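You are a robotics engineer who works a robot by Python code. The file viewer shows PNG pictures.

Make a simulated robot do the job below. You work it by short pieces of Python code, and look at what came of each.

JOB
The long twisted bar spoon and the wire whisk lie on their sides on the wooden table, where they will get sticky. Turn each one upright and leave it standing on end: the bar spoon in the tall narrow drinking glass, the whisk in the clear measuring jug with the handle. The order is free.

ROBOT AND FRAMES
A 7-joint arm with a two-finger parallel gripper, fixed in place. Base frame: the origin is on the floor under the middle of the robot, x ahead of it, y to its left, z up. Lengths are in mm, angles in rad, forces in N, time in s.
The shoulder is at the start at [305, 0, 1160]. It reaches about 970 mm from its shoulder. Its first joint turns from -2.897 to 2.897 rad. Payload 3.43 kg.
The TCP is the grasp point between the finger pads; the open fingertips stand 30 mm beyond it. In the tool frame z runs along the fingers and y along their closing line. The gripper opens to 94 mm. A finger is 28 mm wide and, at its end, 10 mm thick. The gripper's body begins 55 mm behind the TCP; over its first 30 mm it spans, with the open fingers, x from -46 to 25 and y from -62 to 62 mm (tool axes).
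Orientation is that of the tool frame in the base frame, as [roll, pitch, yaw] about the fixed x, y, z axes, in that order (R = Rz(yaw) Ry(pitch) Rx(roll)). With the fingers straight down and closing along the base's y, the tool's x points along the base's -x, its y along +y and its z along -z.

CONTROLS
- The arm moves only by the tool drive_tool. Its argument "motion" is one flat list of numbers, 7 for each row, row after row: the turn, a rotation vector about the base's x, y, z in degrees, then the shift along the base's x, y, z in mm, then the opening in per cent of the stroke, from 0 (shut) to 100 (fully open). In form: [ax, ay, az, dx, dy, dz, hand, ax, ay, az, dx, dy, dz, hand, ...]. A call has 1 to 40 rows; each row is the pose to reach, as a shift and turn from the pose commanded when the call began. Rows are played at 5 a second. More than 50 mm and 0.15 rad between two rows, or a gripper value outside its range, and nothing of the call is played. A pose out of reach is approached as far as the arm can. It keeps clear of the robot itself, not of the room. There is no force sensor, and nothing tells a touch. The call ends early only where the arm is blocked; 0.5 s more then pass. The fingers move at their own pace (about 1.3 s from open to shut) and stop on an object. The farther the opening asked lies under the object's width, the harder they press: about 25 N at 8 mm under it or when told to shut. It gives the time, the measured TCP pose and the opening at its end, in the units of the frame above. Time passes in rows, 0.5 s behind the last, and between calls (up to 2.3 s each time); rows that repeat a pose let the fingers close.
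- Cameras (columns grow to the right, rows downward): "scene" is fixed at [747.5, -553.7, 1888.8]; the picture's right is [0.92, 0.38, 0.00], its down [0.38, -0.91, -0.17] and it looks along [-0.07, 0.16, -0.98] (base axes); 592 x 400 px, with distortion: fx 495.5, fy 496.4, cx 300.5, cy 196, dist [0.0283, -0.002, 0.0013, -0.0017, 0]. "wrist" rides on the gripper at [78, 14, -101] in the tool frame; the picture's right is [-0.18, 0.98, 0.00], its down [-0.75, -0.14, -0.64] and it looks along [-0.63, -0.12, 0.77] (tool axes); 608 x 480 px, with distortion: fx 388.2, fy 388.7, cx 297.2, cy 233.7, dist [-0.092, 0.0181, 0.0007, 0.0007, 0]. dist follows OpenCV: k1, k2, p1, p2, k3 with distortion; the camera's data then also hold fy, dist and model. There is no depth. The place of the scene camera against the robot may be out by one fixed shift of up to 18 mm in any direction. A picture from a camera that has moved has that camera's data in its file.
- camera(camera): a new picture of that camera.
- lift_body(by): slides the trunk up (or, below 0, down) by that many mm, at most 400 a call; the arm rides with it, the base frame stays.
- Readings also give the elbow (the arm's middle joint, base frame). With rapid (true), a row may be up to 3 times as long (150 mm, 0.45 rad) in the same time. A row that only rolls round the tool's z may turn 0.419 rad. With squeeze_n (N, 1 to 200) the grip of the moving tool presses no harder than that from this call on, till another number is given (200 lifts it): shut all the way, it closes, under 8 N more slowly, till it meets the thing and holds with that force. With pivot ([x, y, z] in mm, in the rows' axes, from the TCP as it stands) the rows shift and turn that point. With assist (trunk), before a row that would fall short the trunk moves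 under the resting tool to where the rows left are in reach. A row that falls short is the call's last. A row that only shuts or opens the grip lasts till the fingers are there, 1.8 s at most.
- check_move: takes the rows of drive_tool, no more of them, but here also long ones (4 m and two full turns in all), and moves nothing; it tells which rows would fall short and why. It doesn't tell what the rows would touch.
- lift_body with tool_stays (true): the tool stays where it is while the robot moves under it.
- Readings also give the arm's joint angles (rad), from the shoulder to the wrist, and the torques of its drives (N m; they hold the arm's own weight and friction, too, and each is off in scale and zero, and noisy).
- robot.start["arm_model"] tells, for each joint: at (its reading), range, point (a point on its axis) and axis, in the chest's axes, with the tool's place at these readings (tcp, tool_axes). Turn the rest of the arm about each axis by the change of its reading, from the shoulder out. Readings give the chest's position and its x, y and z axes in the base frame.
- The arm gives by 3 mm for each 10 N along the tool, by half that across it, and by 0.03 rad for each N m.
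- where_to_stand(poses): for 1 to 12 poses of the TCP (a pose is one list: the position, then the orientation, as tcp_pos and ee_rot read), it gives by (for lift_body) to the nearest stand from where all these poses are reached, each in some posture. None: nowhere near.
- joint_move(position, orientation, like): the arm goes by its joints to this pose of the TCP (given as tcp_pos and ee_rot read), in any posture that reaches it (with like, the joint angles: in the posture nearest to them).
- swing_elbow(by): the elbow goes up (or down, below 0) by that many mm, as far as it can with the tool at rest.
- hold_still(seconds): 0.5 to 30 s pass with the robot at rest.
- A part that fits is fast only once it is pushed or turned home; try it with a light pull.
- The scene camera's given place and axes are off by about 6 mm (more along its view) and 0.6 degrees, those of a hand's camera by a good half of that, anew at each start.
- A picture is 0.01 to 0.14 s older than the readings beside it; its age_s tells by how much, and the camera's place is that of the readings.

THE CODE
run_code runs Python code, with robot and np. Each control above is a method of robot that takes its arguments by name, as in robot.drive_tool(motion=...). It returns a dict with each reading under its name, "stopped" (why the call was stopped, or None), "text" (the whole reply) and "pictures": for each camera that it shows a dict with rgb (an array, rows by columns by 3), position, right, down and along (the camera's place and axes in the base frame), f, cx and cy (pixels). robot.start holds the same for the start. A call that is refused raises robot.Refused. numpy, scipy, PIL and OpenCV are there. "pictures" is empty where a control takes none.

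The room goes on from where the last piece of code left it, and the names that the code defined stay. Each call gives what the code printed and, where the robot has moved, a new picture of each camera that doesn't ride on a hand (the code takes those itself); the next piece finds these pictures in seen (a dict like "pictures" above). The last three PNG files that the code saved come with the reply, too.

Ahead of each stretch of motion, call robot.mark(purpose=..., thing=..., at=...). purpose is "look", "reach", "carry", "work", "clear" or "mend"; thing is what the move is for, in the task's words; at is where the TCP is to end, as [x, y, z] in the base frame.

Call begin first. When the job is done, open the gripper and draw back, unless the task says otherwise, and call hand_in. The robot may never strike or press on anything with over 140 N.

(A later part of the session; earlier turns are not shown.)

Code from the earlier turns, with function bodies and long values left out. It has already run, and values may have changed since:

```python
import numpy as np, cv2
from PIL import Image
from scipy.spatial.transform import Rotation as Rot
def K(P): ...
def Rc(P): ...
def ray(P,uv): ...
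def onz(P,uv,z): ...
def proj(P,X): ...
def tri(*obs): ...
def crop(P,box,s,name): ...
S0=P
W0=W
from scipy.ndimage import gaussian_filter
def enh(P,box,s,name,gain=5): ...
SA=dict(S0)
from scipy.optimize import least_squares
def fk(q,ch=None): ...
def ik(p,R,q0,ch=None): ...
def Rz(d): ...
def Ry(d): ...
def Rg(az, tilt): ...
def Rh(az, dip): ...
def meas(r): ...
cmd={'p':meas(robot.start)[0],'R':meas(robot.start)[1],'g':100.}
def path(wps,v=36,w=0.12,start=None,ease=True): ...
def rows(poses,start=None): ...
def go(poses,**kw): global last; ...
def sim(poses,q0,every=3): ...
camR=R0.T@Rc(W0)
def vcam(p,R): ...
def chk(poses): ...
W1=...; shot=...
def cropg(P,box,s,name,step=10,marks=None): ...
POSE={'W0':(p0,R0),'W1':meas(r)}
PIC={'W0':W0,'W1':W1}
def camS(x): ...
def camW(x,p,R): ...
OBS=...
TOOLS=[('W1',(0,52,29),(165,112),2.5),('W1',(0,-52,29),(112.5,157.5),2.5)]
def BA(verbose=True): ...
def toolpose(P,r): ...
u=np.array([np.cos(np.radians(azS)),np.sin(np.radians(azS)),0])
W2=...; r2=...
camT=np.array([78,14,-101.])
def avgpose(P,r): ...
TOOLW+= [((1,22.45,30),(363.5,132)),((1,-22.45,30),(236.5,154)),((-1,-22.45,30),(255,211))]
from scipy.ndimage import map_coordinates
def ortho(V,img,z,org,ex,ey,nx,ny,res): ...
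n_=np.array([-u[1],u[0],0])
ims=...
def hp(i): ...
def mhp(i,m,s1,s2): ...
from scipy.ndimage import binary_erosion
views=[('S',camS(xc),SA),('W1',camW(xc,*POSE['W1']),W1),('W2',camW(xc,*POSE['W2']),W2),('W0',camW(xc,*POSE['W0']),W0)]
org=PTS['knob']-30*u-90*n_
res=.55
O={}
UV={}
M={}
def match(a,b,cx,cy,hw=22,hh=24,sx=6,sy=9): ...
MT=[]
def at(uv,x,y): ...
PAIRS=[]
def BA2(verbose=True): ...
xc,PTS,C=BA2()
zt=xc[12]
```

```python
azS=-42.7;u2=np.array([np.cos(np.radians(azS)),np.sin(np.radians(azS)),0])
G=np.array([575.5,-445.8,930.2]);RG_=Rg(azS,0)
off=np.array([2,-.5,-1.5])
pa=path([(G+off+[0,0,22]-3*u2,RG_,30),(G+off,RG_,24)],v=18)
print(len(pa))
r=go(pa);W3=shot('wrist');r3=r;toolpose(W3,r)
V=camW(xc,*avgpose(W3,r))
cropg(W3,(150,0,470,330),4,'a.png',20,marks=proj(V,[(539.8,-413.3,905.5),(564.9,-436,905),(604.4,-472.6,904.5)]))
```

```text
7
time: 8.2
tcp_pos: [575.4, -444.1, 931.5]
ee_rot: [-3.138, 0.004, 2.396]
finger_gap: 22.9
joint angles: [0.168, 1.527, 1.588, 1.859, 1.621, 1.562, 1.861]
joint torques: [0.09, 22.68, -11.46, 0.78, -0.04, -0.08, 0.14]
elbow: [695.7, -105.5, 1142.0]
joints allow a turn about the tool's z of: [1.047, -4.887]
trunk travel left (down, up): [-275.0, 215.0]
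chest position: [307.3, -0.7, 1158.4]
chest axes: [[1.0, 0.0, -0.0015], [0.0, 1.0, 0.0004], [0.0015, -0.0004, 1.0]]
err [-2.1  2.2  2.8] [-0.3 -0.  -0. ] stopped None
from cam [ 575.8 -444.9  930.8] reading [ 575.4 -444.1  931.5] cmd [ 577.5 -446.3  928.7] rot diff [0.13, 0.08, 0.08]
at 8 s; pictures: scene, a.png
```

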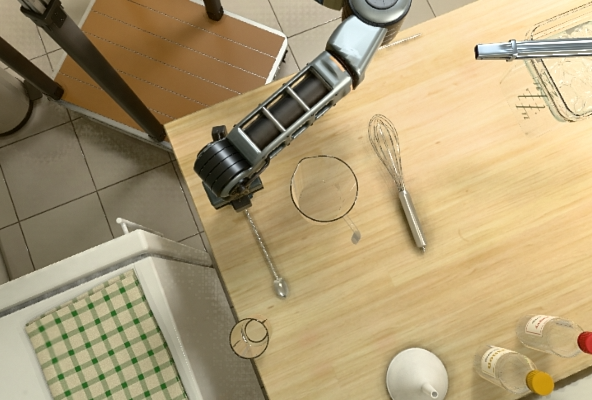

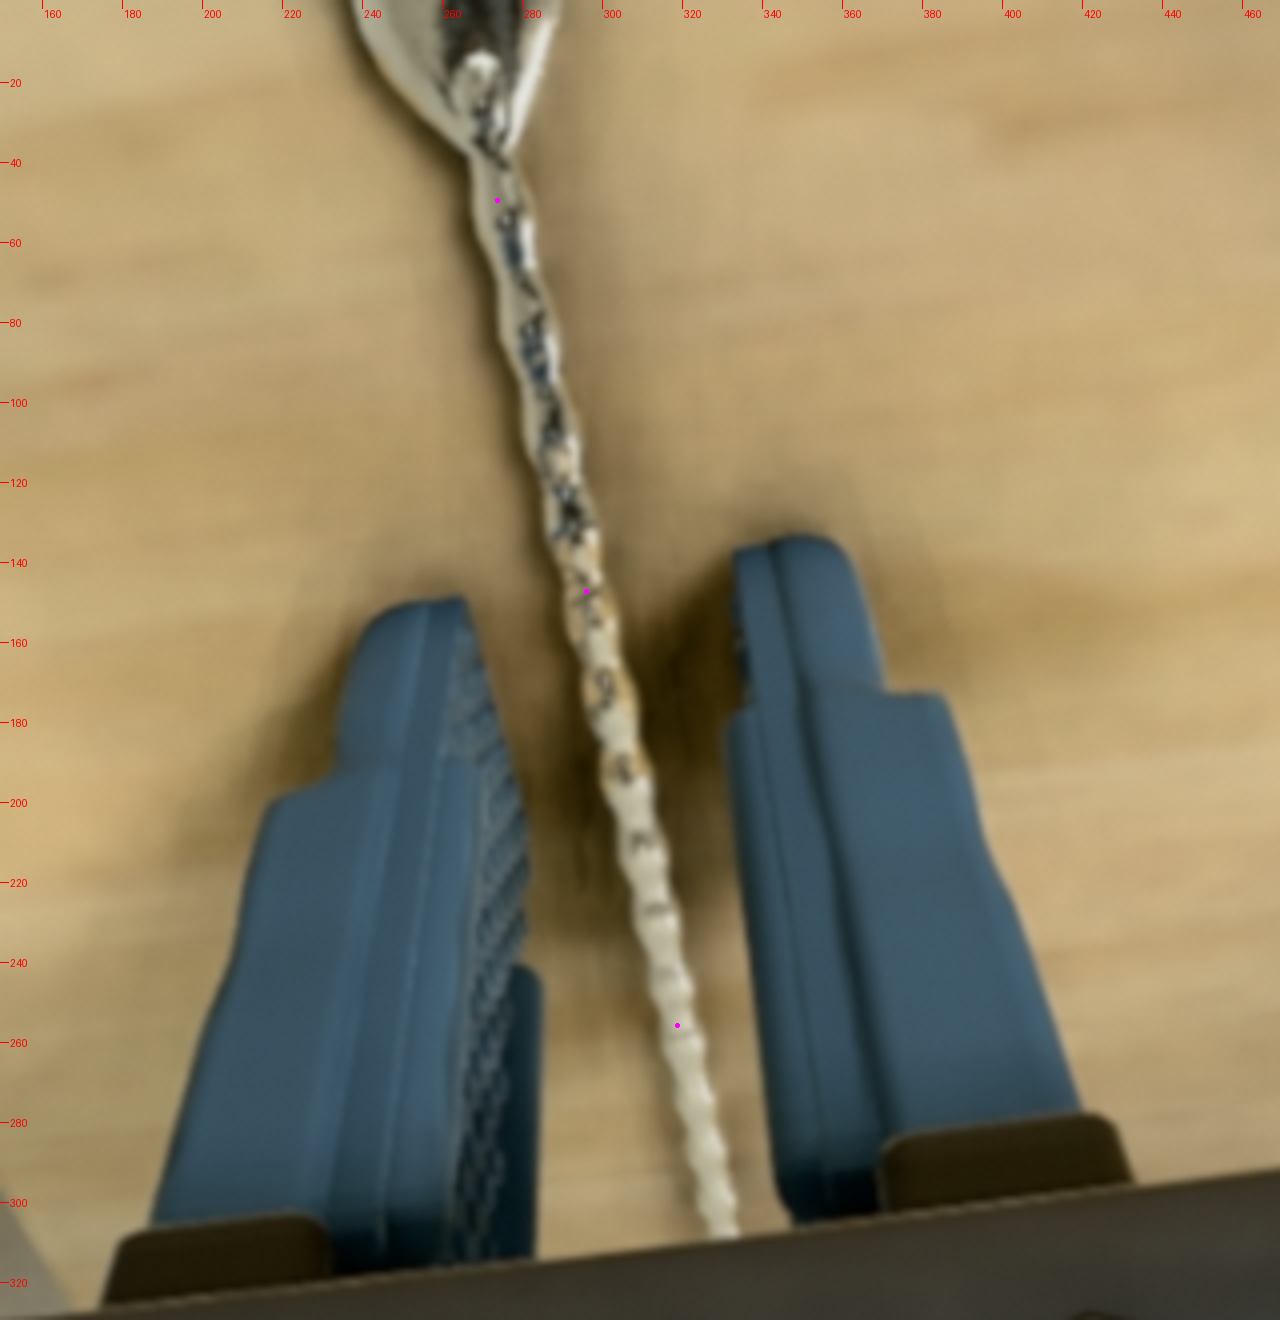

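```python
POSE['W3']=avgpose(W3,r3);PIC['W3']=W3
C['W3']=camW(xc,*POSE['W3'])
print('junction',tri((C['W2'],(299.5,47)),(C['W3'],(273,37.5))))
for z in (895,897,899,901,903):
    o3,_=ortho(C['W3'],W3['rgb'],z,org,n_,u,480,500,res);o2,_=ortho(C['W2'],W2['rgb'],z,org,n_,u,480,500,res)
    for k,o in (('W3',o3),('W2',o2)):
        m=(o[...,0]>140)&(o[...,0].astype(int)-o[...,2]>35);m[:,148:186]=False;m[:,:16]=False
        m=binary_erosion(m,iterations=5);M[k]=m;O[k]=mhp(o,m,2.5,10)
    print(z,[(cx,cy,None if (m:=match('W2','W3',cx,cy)) is None else float(m[1])) for cx,cy in [(45,100),(100,100),(230,100),(300,100),(45,150),(300,170),(320,215)]])
```

```text
junction (array([ 538. , -411.5,  901.8]), [0.1, 0.1])
895 [(45, 100, -0.5), (100, 100, -0.8), (230, 100, -1.1), (300, 100, -0.5), (45, 150, -0.6), (300, 170, 0.1), (320, 215, 0.2)]
897 [(45, 100, -0.3), (100, 100, -0.6), (230, 100, -0.8), (300, 100, -0.3), (45, 150, -0.7), (300, 170, -0.1), (320, 215, -0.2)]
899 [(45, 100, -0.1), (100, 100, -0.3), (230, 100, -0.5), (300, 100, -0.0), (45, 150, -0.6), (300, 170, -0.3), (320, 215, -0.4)]
901 [(45, 100, 0.1), (100, 100, -0.1), (230, 100, -0.2), (300, 100, 0.2), (45, 150, -0.7), (300, 170, -0.5), (320, 215, -0.7)]
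903 [(45, 100, 0.2), (100, 100, 0.1), (230, 100, 0.1), (300, 100, 0.5), (45, 150, -0.7), (300, 170, -0.7), (320, 215, -1.1)]
at 8 s; pictures: none, as the robot has not moved
```

```python
pg=cmd['p']+[0,0,-1.]
r=go([(pg,RG_,16),(pg,RG_,0)])
r4=r
W4=shot('wrist',2)
if 0.5<r['finger_gap']<7:
    robot.mark(purpose='carry',thing='bar spoon',at=[720,-690,1120])
    r=go(path([(pg+[0,0,70],RG_,0)],v=25))
    W5=shot('wrist',2);r5=r;S5=shot('scene')
    Image.fromarray(np.hstack([W4['rgb'][:330,150:470],W5['rgb'][:330,150:470]])).resize((1920,990),Image.BICUBIC).save('a.png')
else: cropg(W4,(150,0,470,330),4,'a.png',20)
```

```text
time: 9.2
tcp_pos: [575.2, -446.0, 929.3]
ee_rot: [-3.138, 0.002, 2.396]
finger_gap: 3.2
joint angles: [0.169, 1.525, 1.59, 1.857, 1.621, 1.562, 1.861]
joint torques: [-0.11, 22.57, -11.34, 0.58, 0.02, 0.0, 0.12]
elbow: [697.8, -106.3, 1140.0]
joints allow a turn about the tool's z of: [1.047, -4.887]
trunk travel left (down, up): [-275.0, 215.0]
chest position: [307.3, -0.7, 1158.4]
chest axes: [[1.0, 0.0, -0.0015], [0.0, 1.0, 0.0005], [0.0015, -0.0005, 1.0]]
err [-2.3  0.3  1.6] [-0.2  0.1 -0. ] stopped None
time: 10.6
tcp_pos: [576.3, -446.0, 998.4]
ee_rot: [-3.137, 0.001, 2.396]
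finger_gap: 3.2
joint angles: [0.171, 1.618, 1.492, 1.848, 1.504, 1.628, 1.864]
joint torques: [0.34, 22.4, -11.27, -0.13, 0.04, 0.01, 0.08]
elbow: [696.5, -103.5, 1179.9]
joints allow a turn about the tool's z of: [1.047, -4.887]
trunk travel left (down, up): [-275.0, 215.0]
chest position: [307.3, -0.7, 1158.4]
chest axes: [[1.0, 0.0, -0.0015], [0.0, 1.0, 0.0005], [0.0015, -0.0005, 1.0]]
err [-1.2  0.3  0.7] [-0.2  0.1 -0. ] stopped None
at 11 s; pictures: scene, a.png
```

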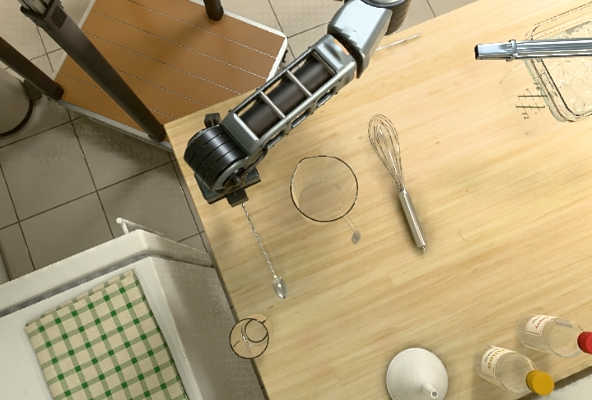

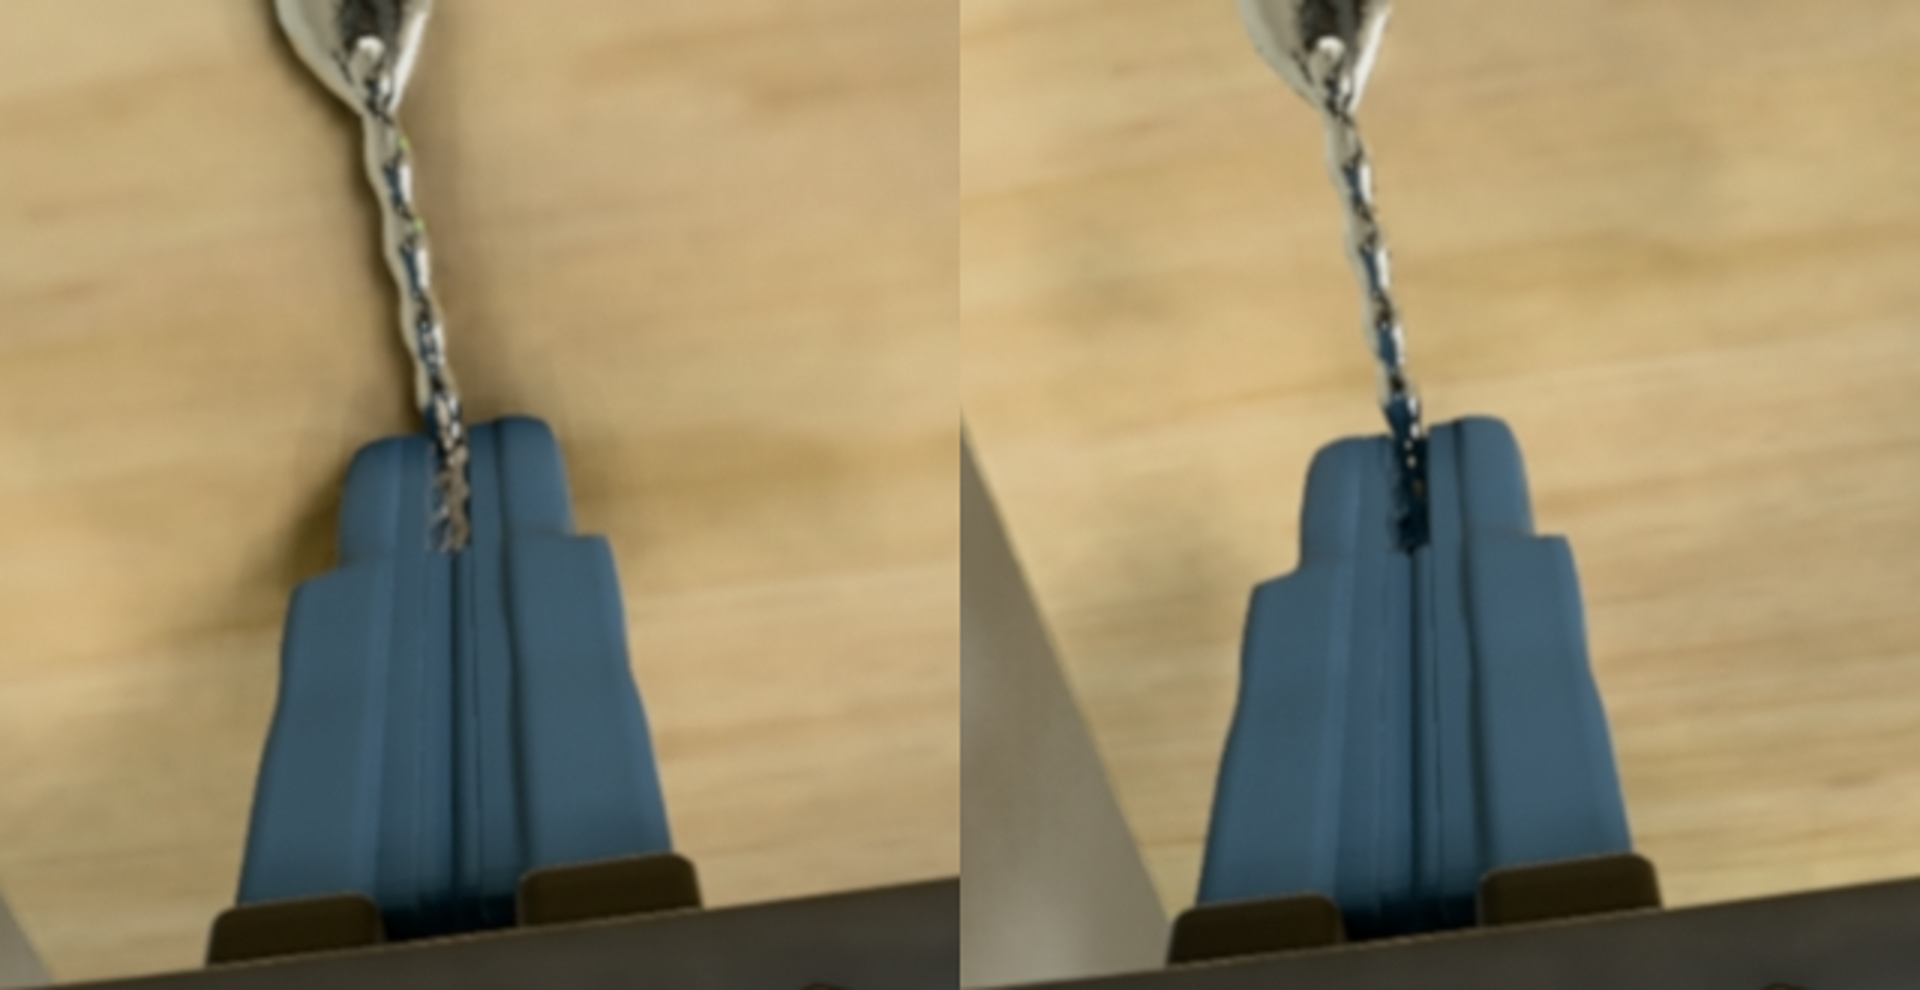

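```python
pG,RGm=avgpose(W4,r4)
tipT=RGm.T@(np.array([734.3,-596,904.0])-pG);knobT=RGm.T@(np.array([527.6,-402.5,906])-pG);print(tipT,knobT)
print('S5 pred tip',proj(C['S'],avgpose(W5,r5)[0]+avgpose(W5,r5)[1]@tipT))
cropg(S5,(230,250,310,320),12,'a.png')
GL=np.array([709.4,-672.2,1048.]);JG=np.array([730,-394.5,1043.])
def dcyl(X,c,rad):
    X=np.atleast_2d(X);dr=np.maximum(np.linalg.norm(X[:,:2]-c[:2],axis=1)-rad,0);dz=np.maximum(X[:,2]-c[2],0);return np.hypot(dr,dz).min()
def seg(a,b,n=25): return a+np.linspace(0,1,n)[:,None]*(b-a)
def sim2(poses,q0,A,B,every=3,ch=None):
    q=np.array(q0)
    for i,(p,R,g) in enumerate(poses):
        q,e=ik(p,R,q,ch);J=fk(q,ch)[2];s=seg(p+R@A,p+R@B);arm=np.vstack([seg(J[3],J[5]),seg(J[5],p-55*R[:,2])])
        if i%every==0 or i==len(poses)-1 or e>2: print(i,p,np.round(q,2).tolist(),round(e,1),'elb',J[3],'tip',p+R@A,'obj-jug %.0f obj-gl %.0f arm-jug %.0f'%(dcyl(s,JG,60),dcyl(s,GL,32),dcyl(arm,JG,60)))
    return q
def at_tip(tip,R,T): return np.array(tip,float)-R@T
for az in (-62,-75):
    Rpre=Rh(az,5);Rfin=Rh(az,13);dv=np.array([np.cos(np.radians(az)),np.sin(np.radians(az)),0])
    ppre=at_tip(GL+[0,0,28],Rpre,tipT);pfin=at_tip(np.r_[GL[:2],908]-10*dv,Rfin,tipT)
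    rv=Rot.from_matrix(Rpre@RG_.T).as_rotvec();print(az,np.degrees(rv))
    fr=lambda t:Rot.from_rotvec(rv*t).as_matrix()@RG_
    pb=path([((582,-455,1110),fr(.1),0),((625,-535,1255),fr(.5),0),(ppre,Rpre,0)],v=40,w=0.135)
    print(len(pb));q=sim2(pb,r5['joint angles'],tipT,knobT)
    pc=path([(pfin,Rfin,0)],start={'p':ppre,'R':Rpre,'g':0});sim2(pc,q,tipT,knobT)
    chk(pb+pc)
```

```text
[-219.4   -1.7   25.7] [63.8  0.2 23.6]
S5 pred tip [[283.2 298.5]]
-62 [-69.   89.4 121.4]
25
0 [ 577.8 -446.9 1013. ] [0.17, 1.63, 1.47, 1.83, 1.48, 1.63, 1.86] 0.0 elb [ 695.6 -104.6 1185.6] tip [ 741.1 -593.2  986.4] obj-jug 81 obj-gl 53 arm-jug 103
3 [ 582.3 -455.6 1113.5] [0.13, 1.69, 1.29, 1.75, 1.31, 1.64, 1.72] 0.0 elb [ 695.9  -89.8 1217.7] tip [ 767.2 -570.5 1076. ] obj-jug 83 obj-gl 89 arm-jug 153
6 [ 592.8 -475.7 1178.6] [0.1, 1.68, 1.16, 1.68, 1.23, 1.52, 1.5] 0.0 elb [ 698.4  -75.6 1220.6] tip [ 793.3 -543.6 1115.4] obj-jug 111 obj-gl 137 arm-jug 200
9 [ 608.5 -505.1 1227.3] [0.09, 1.67, 1.09, 1.63, 1.24, 1.35, 1.26] 0.0 elb [ 700.2  -69.6 1216. ] tip [ 805.2 -529.2 1129.7] obj-jug 127 obj-gl 157 arm-jug 237
12 [ 625.8 -536.5 1255.9] [0.08, 1.63, 1.07, 1.65, 1.34, 1.12, 0.95] 0.0 elb [ 702.6  -64.5 1204. ] tip [ 800.  -526.5 1120.4] obj-jug 118 obj-gl 153 arm-jug 256
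15 [ 644.2 -568.2 1273.1] [0.07, 1.61, 1.1, 1.69, 1.57, 0.89, 0.53] 0.0 elb [ 703.6  -64.5 1193.5] tip [ 780.4 -538.7 1101.7] obj-jug 110 obj-gl 129 arm-jug 259
18 [ 664.9 -602.7 1286.6] [0.14, 1.56, 1.09, 1.7, 2.0, 0.8, -0.02] 0.0 elb [ 700.   -89.3 1173. ] tip [ 753.2 -571.3 1086.6] obj-jug 126 obj-gl 87 arm-jug 233
21 [ 687.7 -639.8 1294.9] [0.28, 1.46, 1.01, 1.66, 2.47, 0.92, -0.5] 0.0 elb [ 682.5 -145.  1134.9] tip [ 725.4 -624.2 1077.8] obj-jug 173 obj-gl 35 arm-jug 186
24 [ 704.9 -667.3 1296.8] [0.41, 1.41, 0.96, 1.57, 2.75, 1.01, -0.76] 0.0 elb [ 660.3 -190.4 1118.2] tip [ 709.4 -672.2 1076. ] obj-jug 221 obj-gl 28 arm-jug 156
0 [ 705.5 -668.5 1285.4] [0.41, 1.4, 0.97, 1.57, 2.76, 1.01, -0.76] 0.0 elb [ 659.9 -189.5 1112. ] tip [ 709.1 -671.6 1064.6] obj-jug 219 obj-gl 17 arm-jug 150
3 [ 710.7 -678.2 1195.9] [0.4, 1.28, 1.03, 1.58, 2.8, 0.98, -0.77] 0.0 elb [ 653.9 -183.  1065.4] tip [ 706.6 -666.9  975.3] obj-jug 213 obj-gl 0 arm-jug 109
6 [ 714.6 -685.6 1127.5] [0.4, 1.21, 1.08, 1.55, 2.84, 0.94, -0.77] 0.0 elb [ 645.7 -179.3 1033.5] tip [ 704.7 -663.4  908. ] obj-jug 210 obj-gl 0 arm-jug 78
every row is in reach
-75 [-55.8  92.4 113.1]
24
0 [ 577.8 -446.8 1012.8] [0.17, 1.63, 1.47, 1.83, 1.48, 1.63, 1.86] 0.0 elb [ 695.5 -105.1 1185.6] tip [ 740.8 -593.4  985.8] obj-jug 81 obj-gl 53 arm-jug 103
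3 [ 582.3 -455.5 1113. ] [0.14, 1.69, 1.29, 1.74, 1.29, 1.65, 1.74] 0.0 elb [ 694.7  -93.9 1218.8] tip [ 764.7 -573.  1071.8] obj-jug 83 obj-gl 85 arm-jug 153
6 [ 593.4 -476.7 1180.6] [0.12, 1.69, 1.17, 1.63, 1.19, 1.56, 1.54] 0.0 elb [ 696.3  -84.  1223. ] tip [ 789.5 -548.9 1109.1] obj-jug 110 obj-gl 129 arm-jug 202
9 [ 610.2 -508.2 1230.8] [0.12, 1.67, 1.1, 1.55, 1.16, 1.4, 1.32] 0.0 elb [ 697.3  -82.1 1219.3] tip [ 800.1 -538.7 1122.2] obj-jug 127 obj-gl 146 arm-jug 240
12 [ 628.5 -541.2 1258.7] [0.11, 1.64, 1.07, 1.54, 1.21, 1.17, 1.05] 0.0 elb [ 700.   -78.1 1205.1] tip [ 793.2 -539.6 1111.5] obj-jug 120 obj-gl 138 arm-jug 259
15 [ 648.5 -575.  1276.2] [0.1, 1.61, 1.09, 1.58, 1.35, 0.91, 0.71] 0.0 elb [ 701.6  -75.7 1193.9] tip [ 772.5 -555.7 1094.5] obj-jug 118 obj-gl 110 arm-jug 254
18 [ 671.2 -611.7 1289.3] [0.12, 1.61, 1.15, 1.59, 1.67, 0.67, 0.18] 0.0 elb [ 699.8  -85.5 1192.2] tip [ 745.1 -591.6 1082.2] obj-jug 143 obj-gl 66 arm-jug 240
21 [ 696.3 -651.2 1296.2] [0.25, 1.51, 1.08, 1.56, 2.23, 0.71, -0.42] 0.0 elb [ 687.7 -133.  1154.3] tip [ 717.8 -647.2 1076.4] obj-jug 196 obj-gl 28 arm-jug 196
23 [ 706.1 -666.4 1296.8] [0.32, 1.47, 1.03, 1.53, 2.42, 0.76, -0.59] 0.0 elb [ 678.  -156.9 1138.4] tip [ 709.4 -672.2 1076. ] obj-jug 221 obj-gl 28 arm-jug 177
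0 [ 706.5 -667.7 1285.4] [0.31, 1.45, 1.04, 1.53, 2.43, 0.76, -0.59] 0.0 elb [ 677.8 -156.4 1132.4] tip [ 709.2 -671.5 1064.6] obj-jug 219 obj-gl 17 arm-jug 170
3 [ 709.3 -678.3 1195.9] [0.31, 1.35, 1.11, 1.54, 2.48, 0.74, -0.59] 0.0 elb [ 672.9 -153.9 1087.8] tip [ 707.9 -666.4  975.3] obj-jug 213 obj-gl 0 arm-jug 121
6 [ 711.5 -686.4 1127.5] [0.31, 1.27, 1.16, 1.51, 2.52, 0.71, -0.57] 0.0 elb [ 665.6 -153.6 1057.1] tip [ 706.8 -662.5  908. ] obj-jug 209 obj-gl 0 arm-jug 82
every row is in reach
at 11 s; pictures: scene, a.png
```

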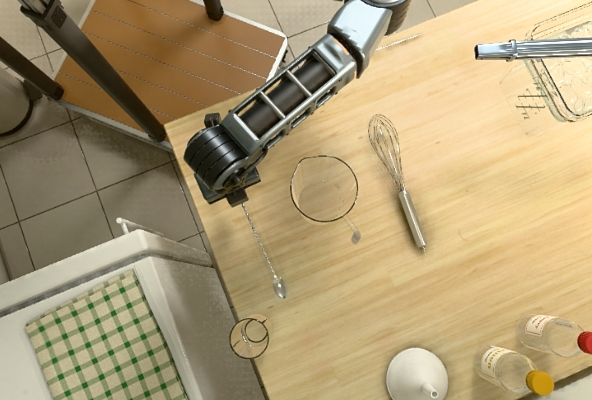

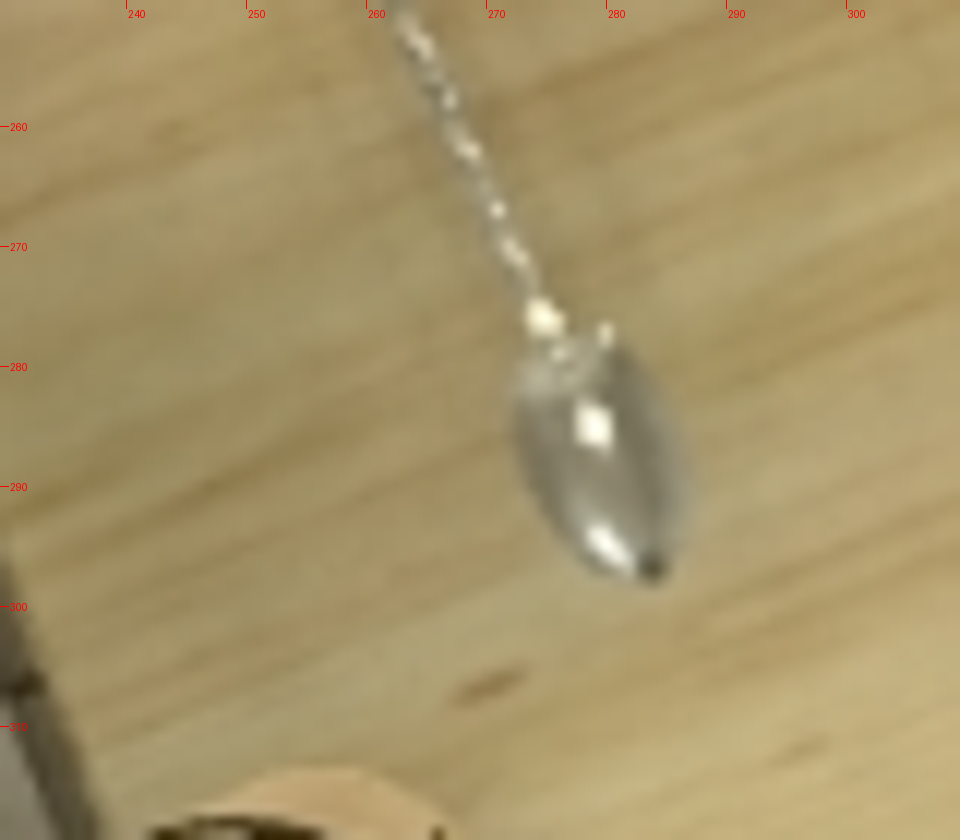

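```python
az=-70;Rpre=Rh(az,5);dv=np.array([np.cos(np.radians(az)),np.sin(np.radians(az)),0])
ppre=at_tip(GL+[0,0,30],Rpre,tipT)
rv=Rot.from_matrix(Rpre@RG_.T).as_rotvec()
fr=lambda t:Rot.from_rotvec(rv*t).as_matrix()@RG_
pb=path([((582,-455,1110),fr(.1),0),((625,-535,1255),fr(.5),0),(ppre,Rpre,0)],v=36,w=0.125)
if 'every row' in chk(pb):
    r=go(pb);r6=r;W6=shot('wrist',2);S6=shot('scene');toolpose(W6,r)
    p,R=avgpose(W6,r);print('tip',p+R@tipT)
    cropg(S6,(170,250,330,400),7,'a.png',marks=proj(C['S'],[p+R@tipT,p+R@knobT,GL]))
    cropg(W6,(0,0,608,360),2,'b.png',20)
```

```text
every row is in reach
time: 16.3
tcp_pos: [703.0, -666.8, 1300.2]
ee_rot: [-3.13, -1.481, -1.227]
finger_gap: 3.2
joint angles: [0.328, 1.492, 1.054, 1.557, 2.555, 0.845, -0.742]
joint torques: [-0.17, 26.21, -10.63, 2.29, 0.68, -0.89, 0.19]
elbow: [672.8, -161.7, 1150.2]
joints allow a turn about the tool's z of: [1.92, -3.142]
trunk travel left (down, up): [-275.0, 215.0]
chest position: [306.4, -0.3, 1160.1]
chest axes: [[1.0, 0.0, -0.0016], [0.0, 1.0, 0.0006], [0.0016, -0.0006, 1.0]]
err [-2.6 -0.1  1.4] [ 0.2 -0.   0.4] stopped None
from cam [ 703.1 -667.6 1299.8] reading [ 703.  -666.8 1300.2] cmd [ 705.6 -666.7 1298.8] rot diff [-0.23, 0.1, -0.05]
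tip [ 706.7 -672.6 1079.2]
at 16 s; pictures: scene, a.png, b.png
```

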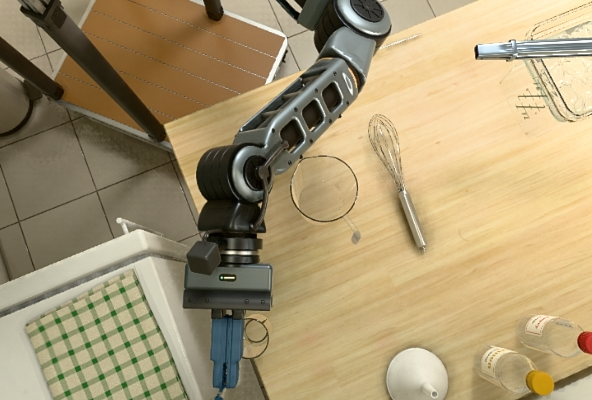

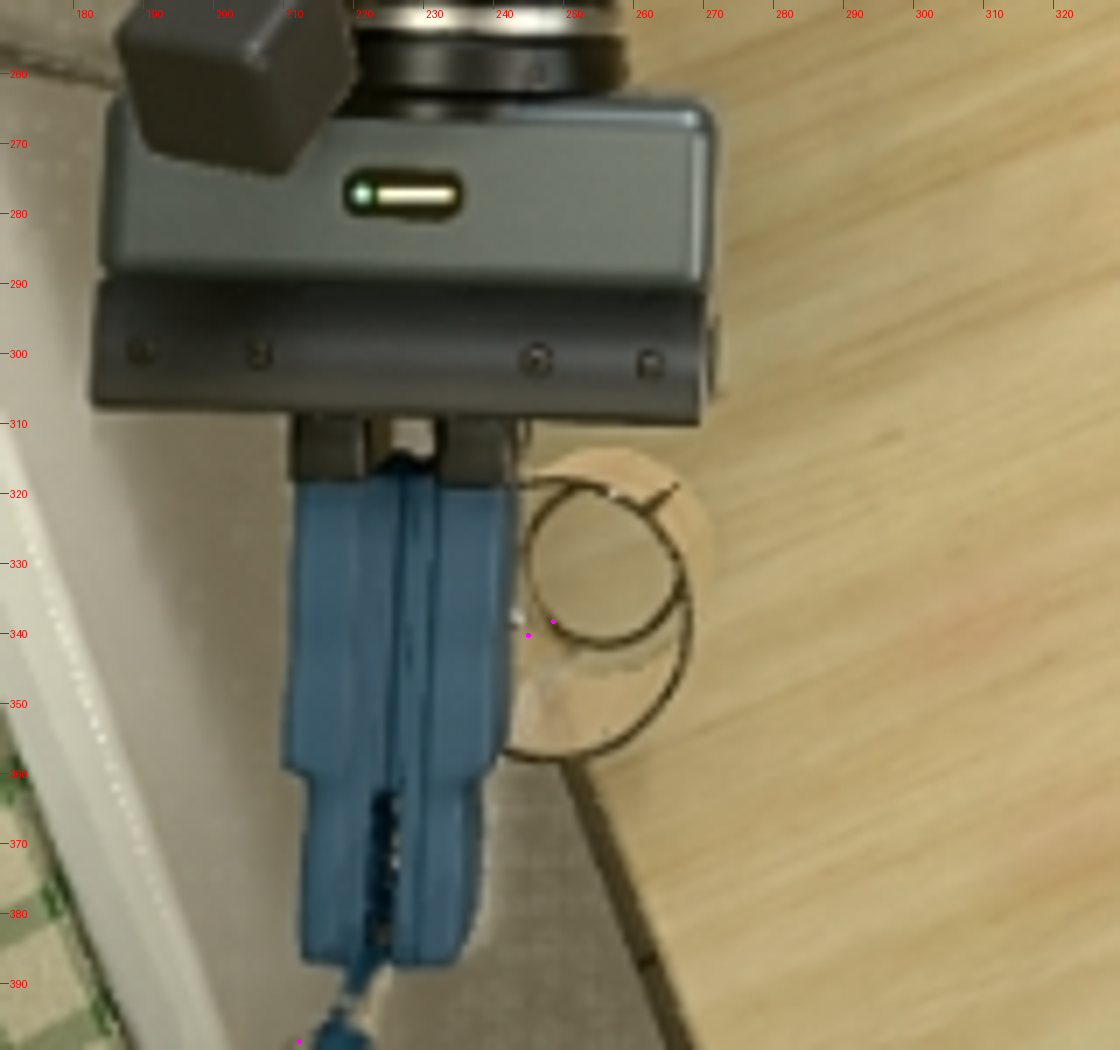

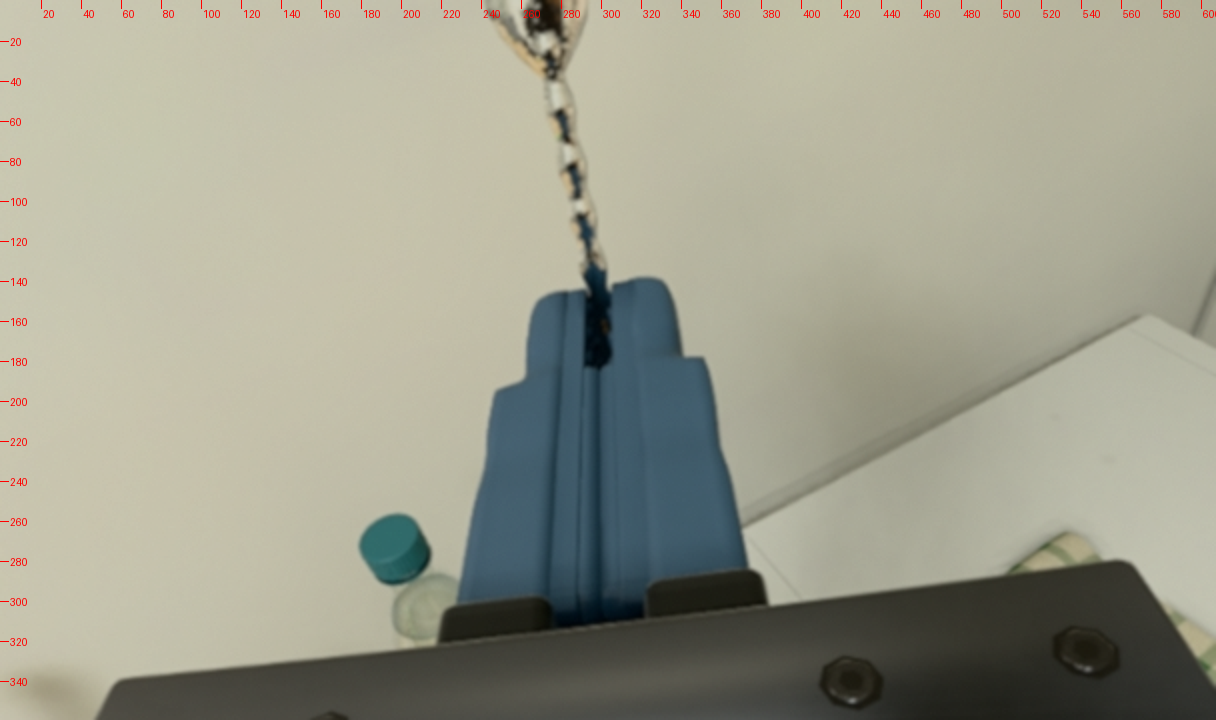

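```python
S6=shot('scene',8)
box=(215,305,285,375)
def cr(I,s=12): return np.array(Image.fromarray(I).crop(box).resize(((box[2]-box[0])*s,(box[3]-box[1])*s),Image.BICUBIC))
a=S6['rgb'].astype(float);b=SA['rgb'].astype(float);g=(a[340:370,280:320].mean((0,1))/b[340:370,280:320].mean((0,1)))
Image.fromarray(np.hstack([cr(SA['rgb']),cr(S6['rgb'])])).save('a.png')
Image.fromarray(cr(np.clip(128+3*(a-b*g),0,255).astype(np.uint8))).save('b.png')
p,R=avgpose(W6,r6)
for nm,X in [('ftip+',(14,0,30)),('ftip-',(-14,0,30)),('knob',knobT),('bowlL',tipT+[20,13,0]),('bowlR',tipT+[20,-13,0]),('bodyL',(25,50,-55)),('bodyR',(25,-50,-55))]:
    print(nm,proj(C['S'],p+R@np.array(X,float)),proj(S0,p+R@np.array(X,float)))
```

```text
ftip+ [[220.1 389.4]] [[222.5 393.6]]
ftip- [[224.  381.8]] [[226.4 386. ]]
knob [[212.3 398.3]] [[214.6 402.6]]
bowlL [[235.1 342.7]] [[237.6 346.8]]
bowlR [[252.2 343.3]] [[254.6 347.4]]
bodyL [[176.6 310. ]] [[179.4 314.4]]
bodyR [[268.7 313.1]] [[270.8 317.7]]
at 16 s; pictures: a.png, b.png
```

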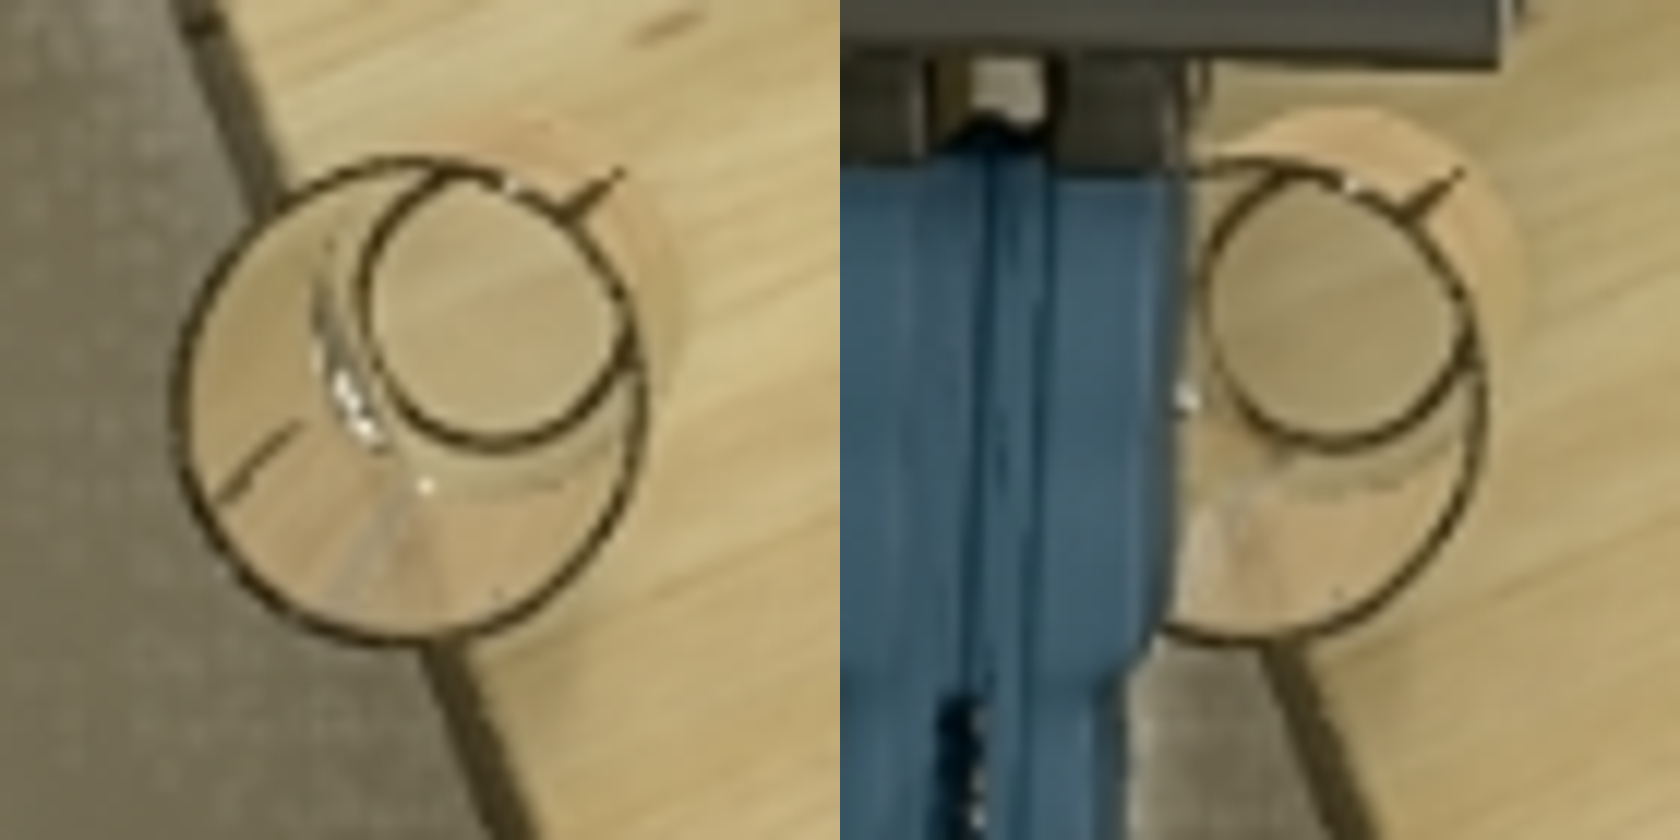

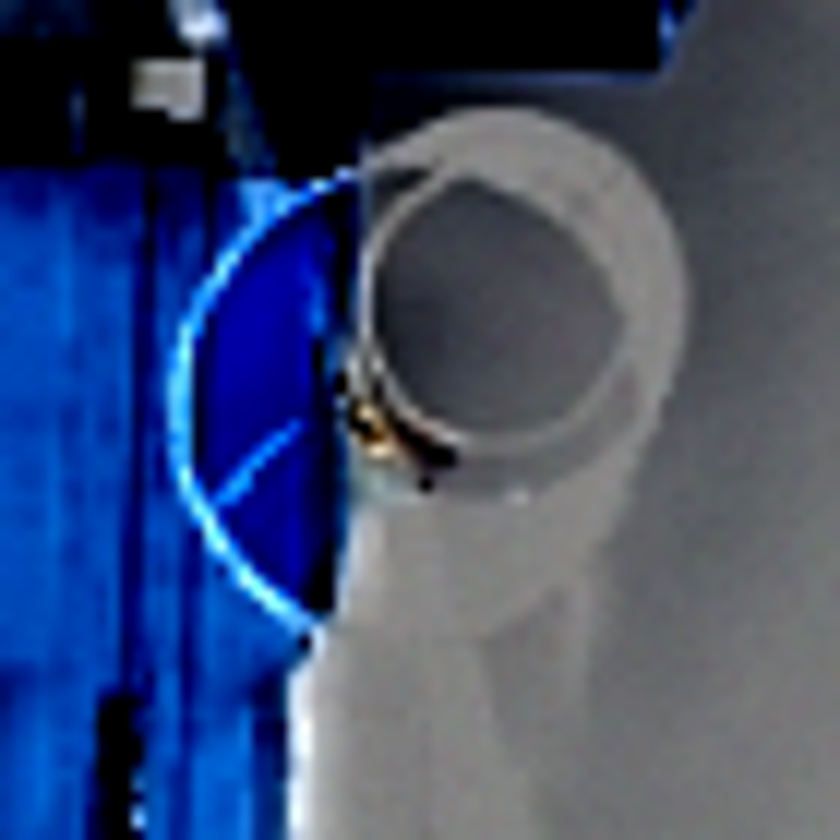

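```python
off=np.array([2.3,.4,-1.2])
Rfin=Rh(az,12)
pfin=at_tip(np.r_[GL[:2],908.5]-7*dv,Rfin,tipT)+off
pc=path([(at_tip(GL+[0,0,-30],Rh(az,6),tipT)+off,Rh(az,6),0),(at_tip(np.r_[GL[:2],930]-6*dv,Rh(az,11),tipT)+off,Rh(az,11),0)],v=24,ease=True)
pc=pc[:-1]+path([(pfin,Rfin,0)],v=9,start=dict(p=pc[-2][0],R=pc[-2][1],g=0),ease=False)
print(len(pc));q=sim2(pc,r6['joint angles'],tipT,knobT,2)
if 'every row' in chk(pc):
    robot.mark(purpose='carry',thing='bar spoon',at=[float(x) for x in pfin])
    r=go(pc);r7=r;W7=shot('wrist',2);S7=shot('scene');toolpose(W7,r)
    p,R=avgpose(W7,r);print('tip',p+R@tipT)
    cropg(S7,(170,250,330,400),7,'a.png',marks=proj(C['S'],[p+R@tipT,p+R@knobT,GL]))
    cropg(W7,(0,0,608,360),2,'b.png',20)
```

```text
12
0 [ 706.1 -666.8 1291.4] [0.32, 1.48, 1.06, 1.55, 2.56, 0.83, -0.74] 0.0 elb [ 676.7 -160.3 1141. ] tip [ 709.7 -671.9 1070.7] obj-jug 220 obj-gl 23 arm-jug 176
2 [ 708.2 -668.7 1254.8] [0.31, 1.42, 1.09, 1.57, 2.61, 0.81, -0.74] 0.0 elb [ 676.1 -156.8 1116.6] tip [ 711.1 -671.6 1034. ] obj-jug 218 obj-gl 0 arm-jug 153
4 [ 710.5 -672.2 1213.2] [0.31, 1.36, 1.12, 1.58, 2.64, 0.79, -0.75] 0.0 elb [ 673.8 -154.3 1093.9] tip [ 711.2 -669.2  992.4] obj-jug 215 obj-gl 0 arm-jug 129
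6 [ 712.7 -678.2 1171.8] [0.31, 1.32, 1.15, 1.56, 2.65, 0.78, -0.74] 0.0 elb [ 670.1 -154.5 1076. ] tip [ 710.3 -666.7  951.2] obj-jug 213 obj-gl 0 arm-jug 107
8 [ 713.7 -682.  1149. ] [0.31, 1.3, 1.17, 1.55, 2.66, 0.77, -0.74] 0.0 elb [ 667.4 -155.4 1066.5] tip [ 709.7 -666.   928.7] obj-jug 212 obj-gl 0 arm-jug 94
10 [ 714.4 -684.  1134.5] [0.32, 1.28, 1.18, 1.54, 2.67, 0.76, -0.73] 0.0 elb [ 665.6 -155.7 1060.2] tip [ 709.4 -665.5  914.4] obj-jug 212 obj-gl 0 arm-jug 86
11 [ 714.7 -685.  1127.2] [0.32, 1.28, 1.19, 1.53, 2.67, 0.76, -0.73] 0.0 elb [ 664.6 -155.9 1057.1] tip [ 709.3 -665.2  907.3] obj-jug 212 obj-gl 0 arm-jug 82
every row is in reach
time: 19.1
tcp_pos: [712.5, -682.5, 1133.1]
ee_rot: [-3.14, -1.366, -1.219]
finger_gap: 3.2
joint angles: [0.312, 1.286, 1.185, 1.55, 2.677, 0.768, -0.747]
joint torques: [-1.13, 19.78, -5.67, 1.2, -0.44, 0.68, 0.19]
elbow: [664.5, -156.1, 1062.2]
joints allow a turn about the tool's z of: [4.712, -3.142]
trunk travel left (down, up): [-275.0, 215.0]
chest position: [305.8, 0.3, 1158.5]
chest axes: [[1.0, 0.0, -0.0014], [0.0, 1.0, 0.0004], [0.0014, -0.0004, 1.0]]
err [-2.2  2.5  5.9] [-0.2 -0.1  0.2] stopped None
from cam [ 713.7 -683.6 1131.8] reading [ 712.5 -682.5 1133.1] cmd [ 714.7 -685.  1127.2] rot diff [-0.2, -0.09, -0.08]
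tip [ 708.2 -664.6  912.4]
at 19 s; pictures: scene, a.png, b.png
```

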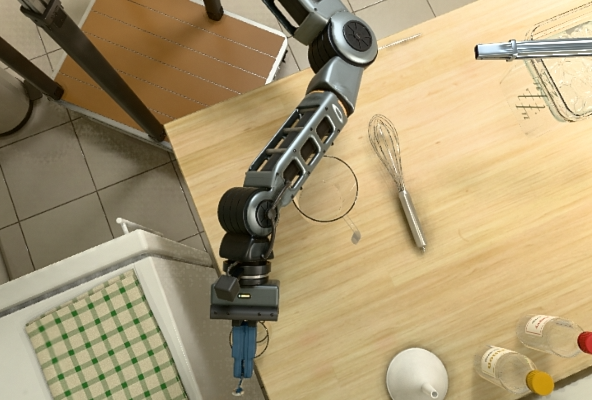

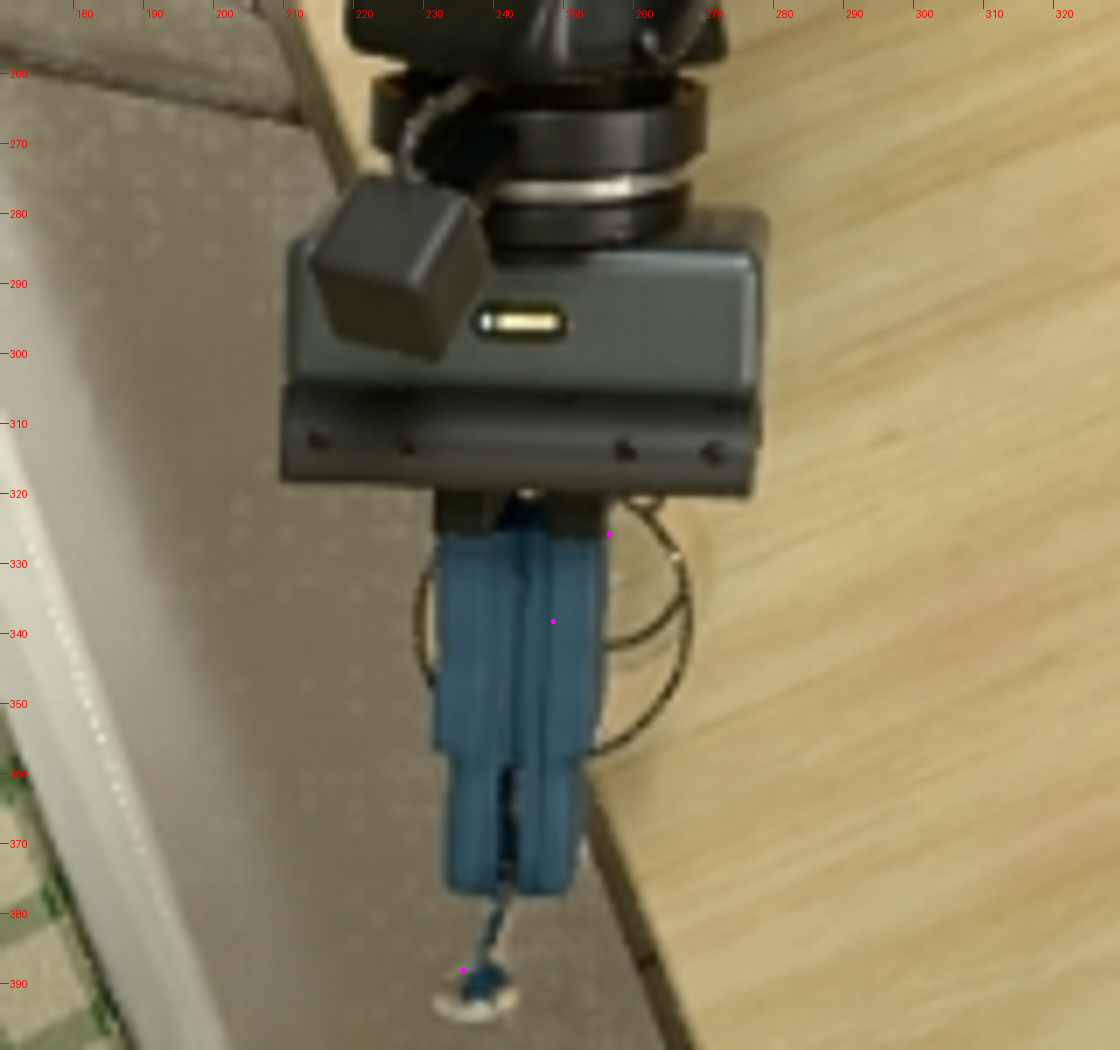

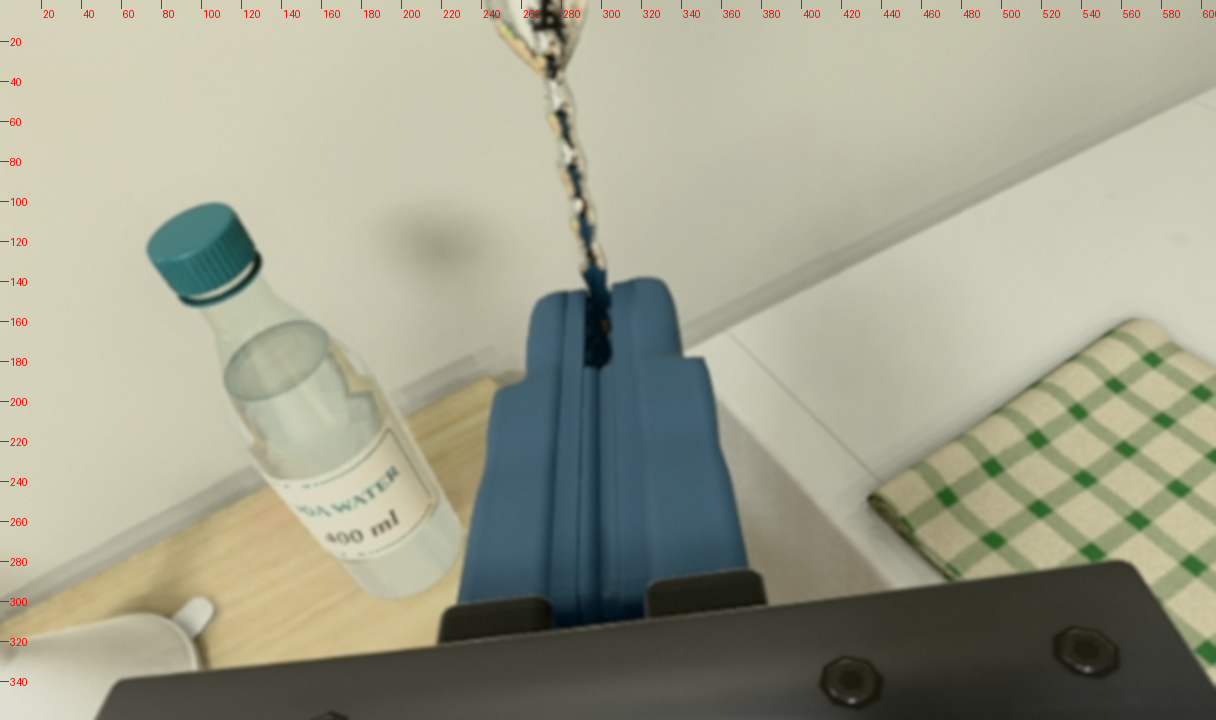

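```python
pr=cmd['p'].copy();Rr=cmd['R']
pend=pr-95*dv+[8,0,70]
robot.mark(purpose='clear',thing='bar spoon',at=[float(x) for x in pend])
ps=[(pr+[0,0,3],Rr,0),(pr+[0,0,3],Rr,40)]
ps+=path([(pr+[0,0,3]-45*Rr[:,2],Rr,50),(pend,Rh(-66,24),62)],v=24,start=dict(p=pr+[0,0,3],R=Rr,g=40))
if 'every row' in chk(ps):
    r=go(ps);r8=r;W8=shot('wrist',2);S8=shot('scene');toolpose(W8,r)
    cropg(S8,(170,250,330,400),7,'a.png',marks=proj(C['S'],[GL]))
    cropg(W8,(0,0,608,360),2,'b.png',20)
```

```text
every row is in reach
time: 22.2
tcp_pos: [687.7, -594.8, 1196.4]
ee_rot: [3.139, -1.151, -1.149]
finger_gap: 58.0
joint angles: [0.194, 1.44, 1.122, 1.798, 2.396, 1.176, -0.77]
joint torques: [0.27, 24.51, -11.53, 1.11, 0.73, -0.8, 0.04]
elbow: [692.0, -110.9, 1125.9]
joints allow a turn about the tool's z of: [2.269, -2.967]
trunk travel left (down, up): [-275.0, 215.0]
chest position: [306.5, -0.1, 1158.5]
chest axes: [[1.0, 0.0, -0.0015], [0.0, 1.0, 0.0005], [0.0015, -0.0005, 1.0]]
err [-2.5  1.  -0.8] [0.  0.1 0. ] stopped None
from cam [ 687.3 -596.1 1196.7] reading [ 687.7 -594.8 1196.4] cmd [ 690.2 -595.8 1197.2] rot diff [-0.14, 0.02, 0.11]
at 22 s; pictures: scene, a.png, b.png
```

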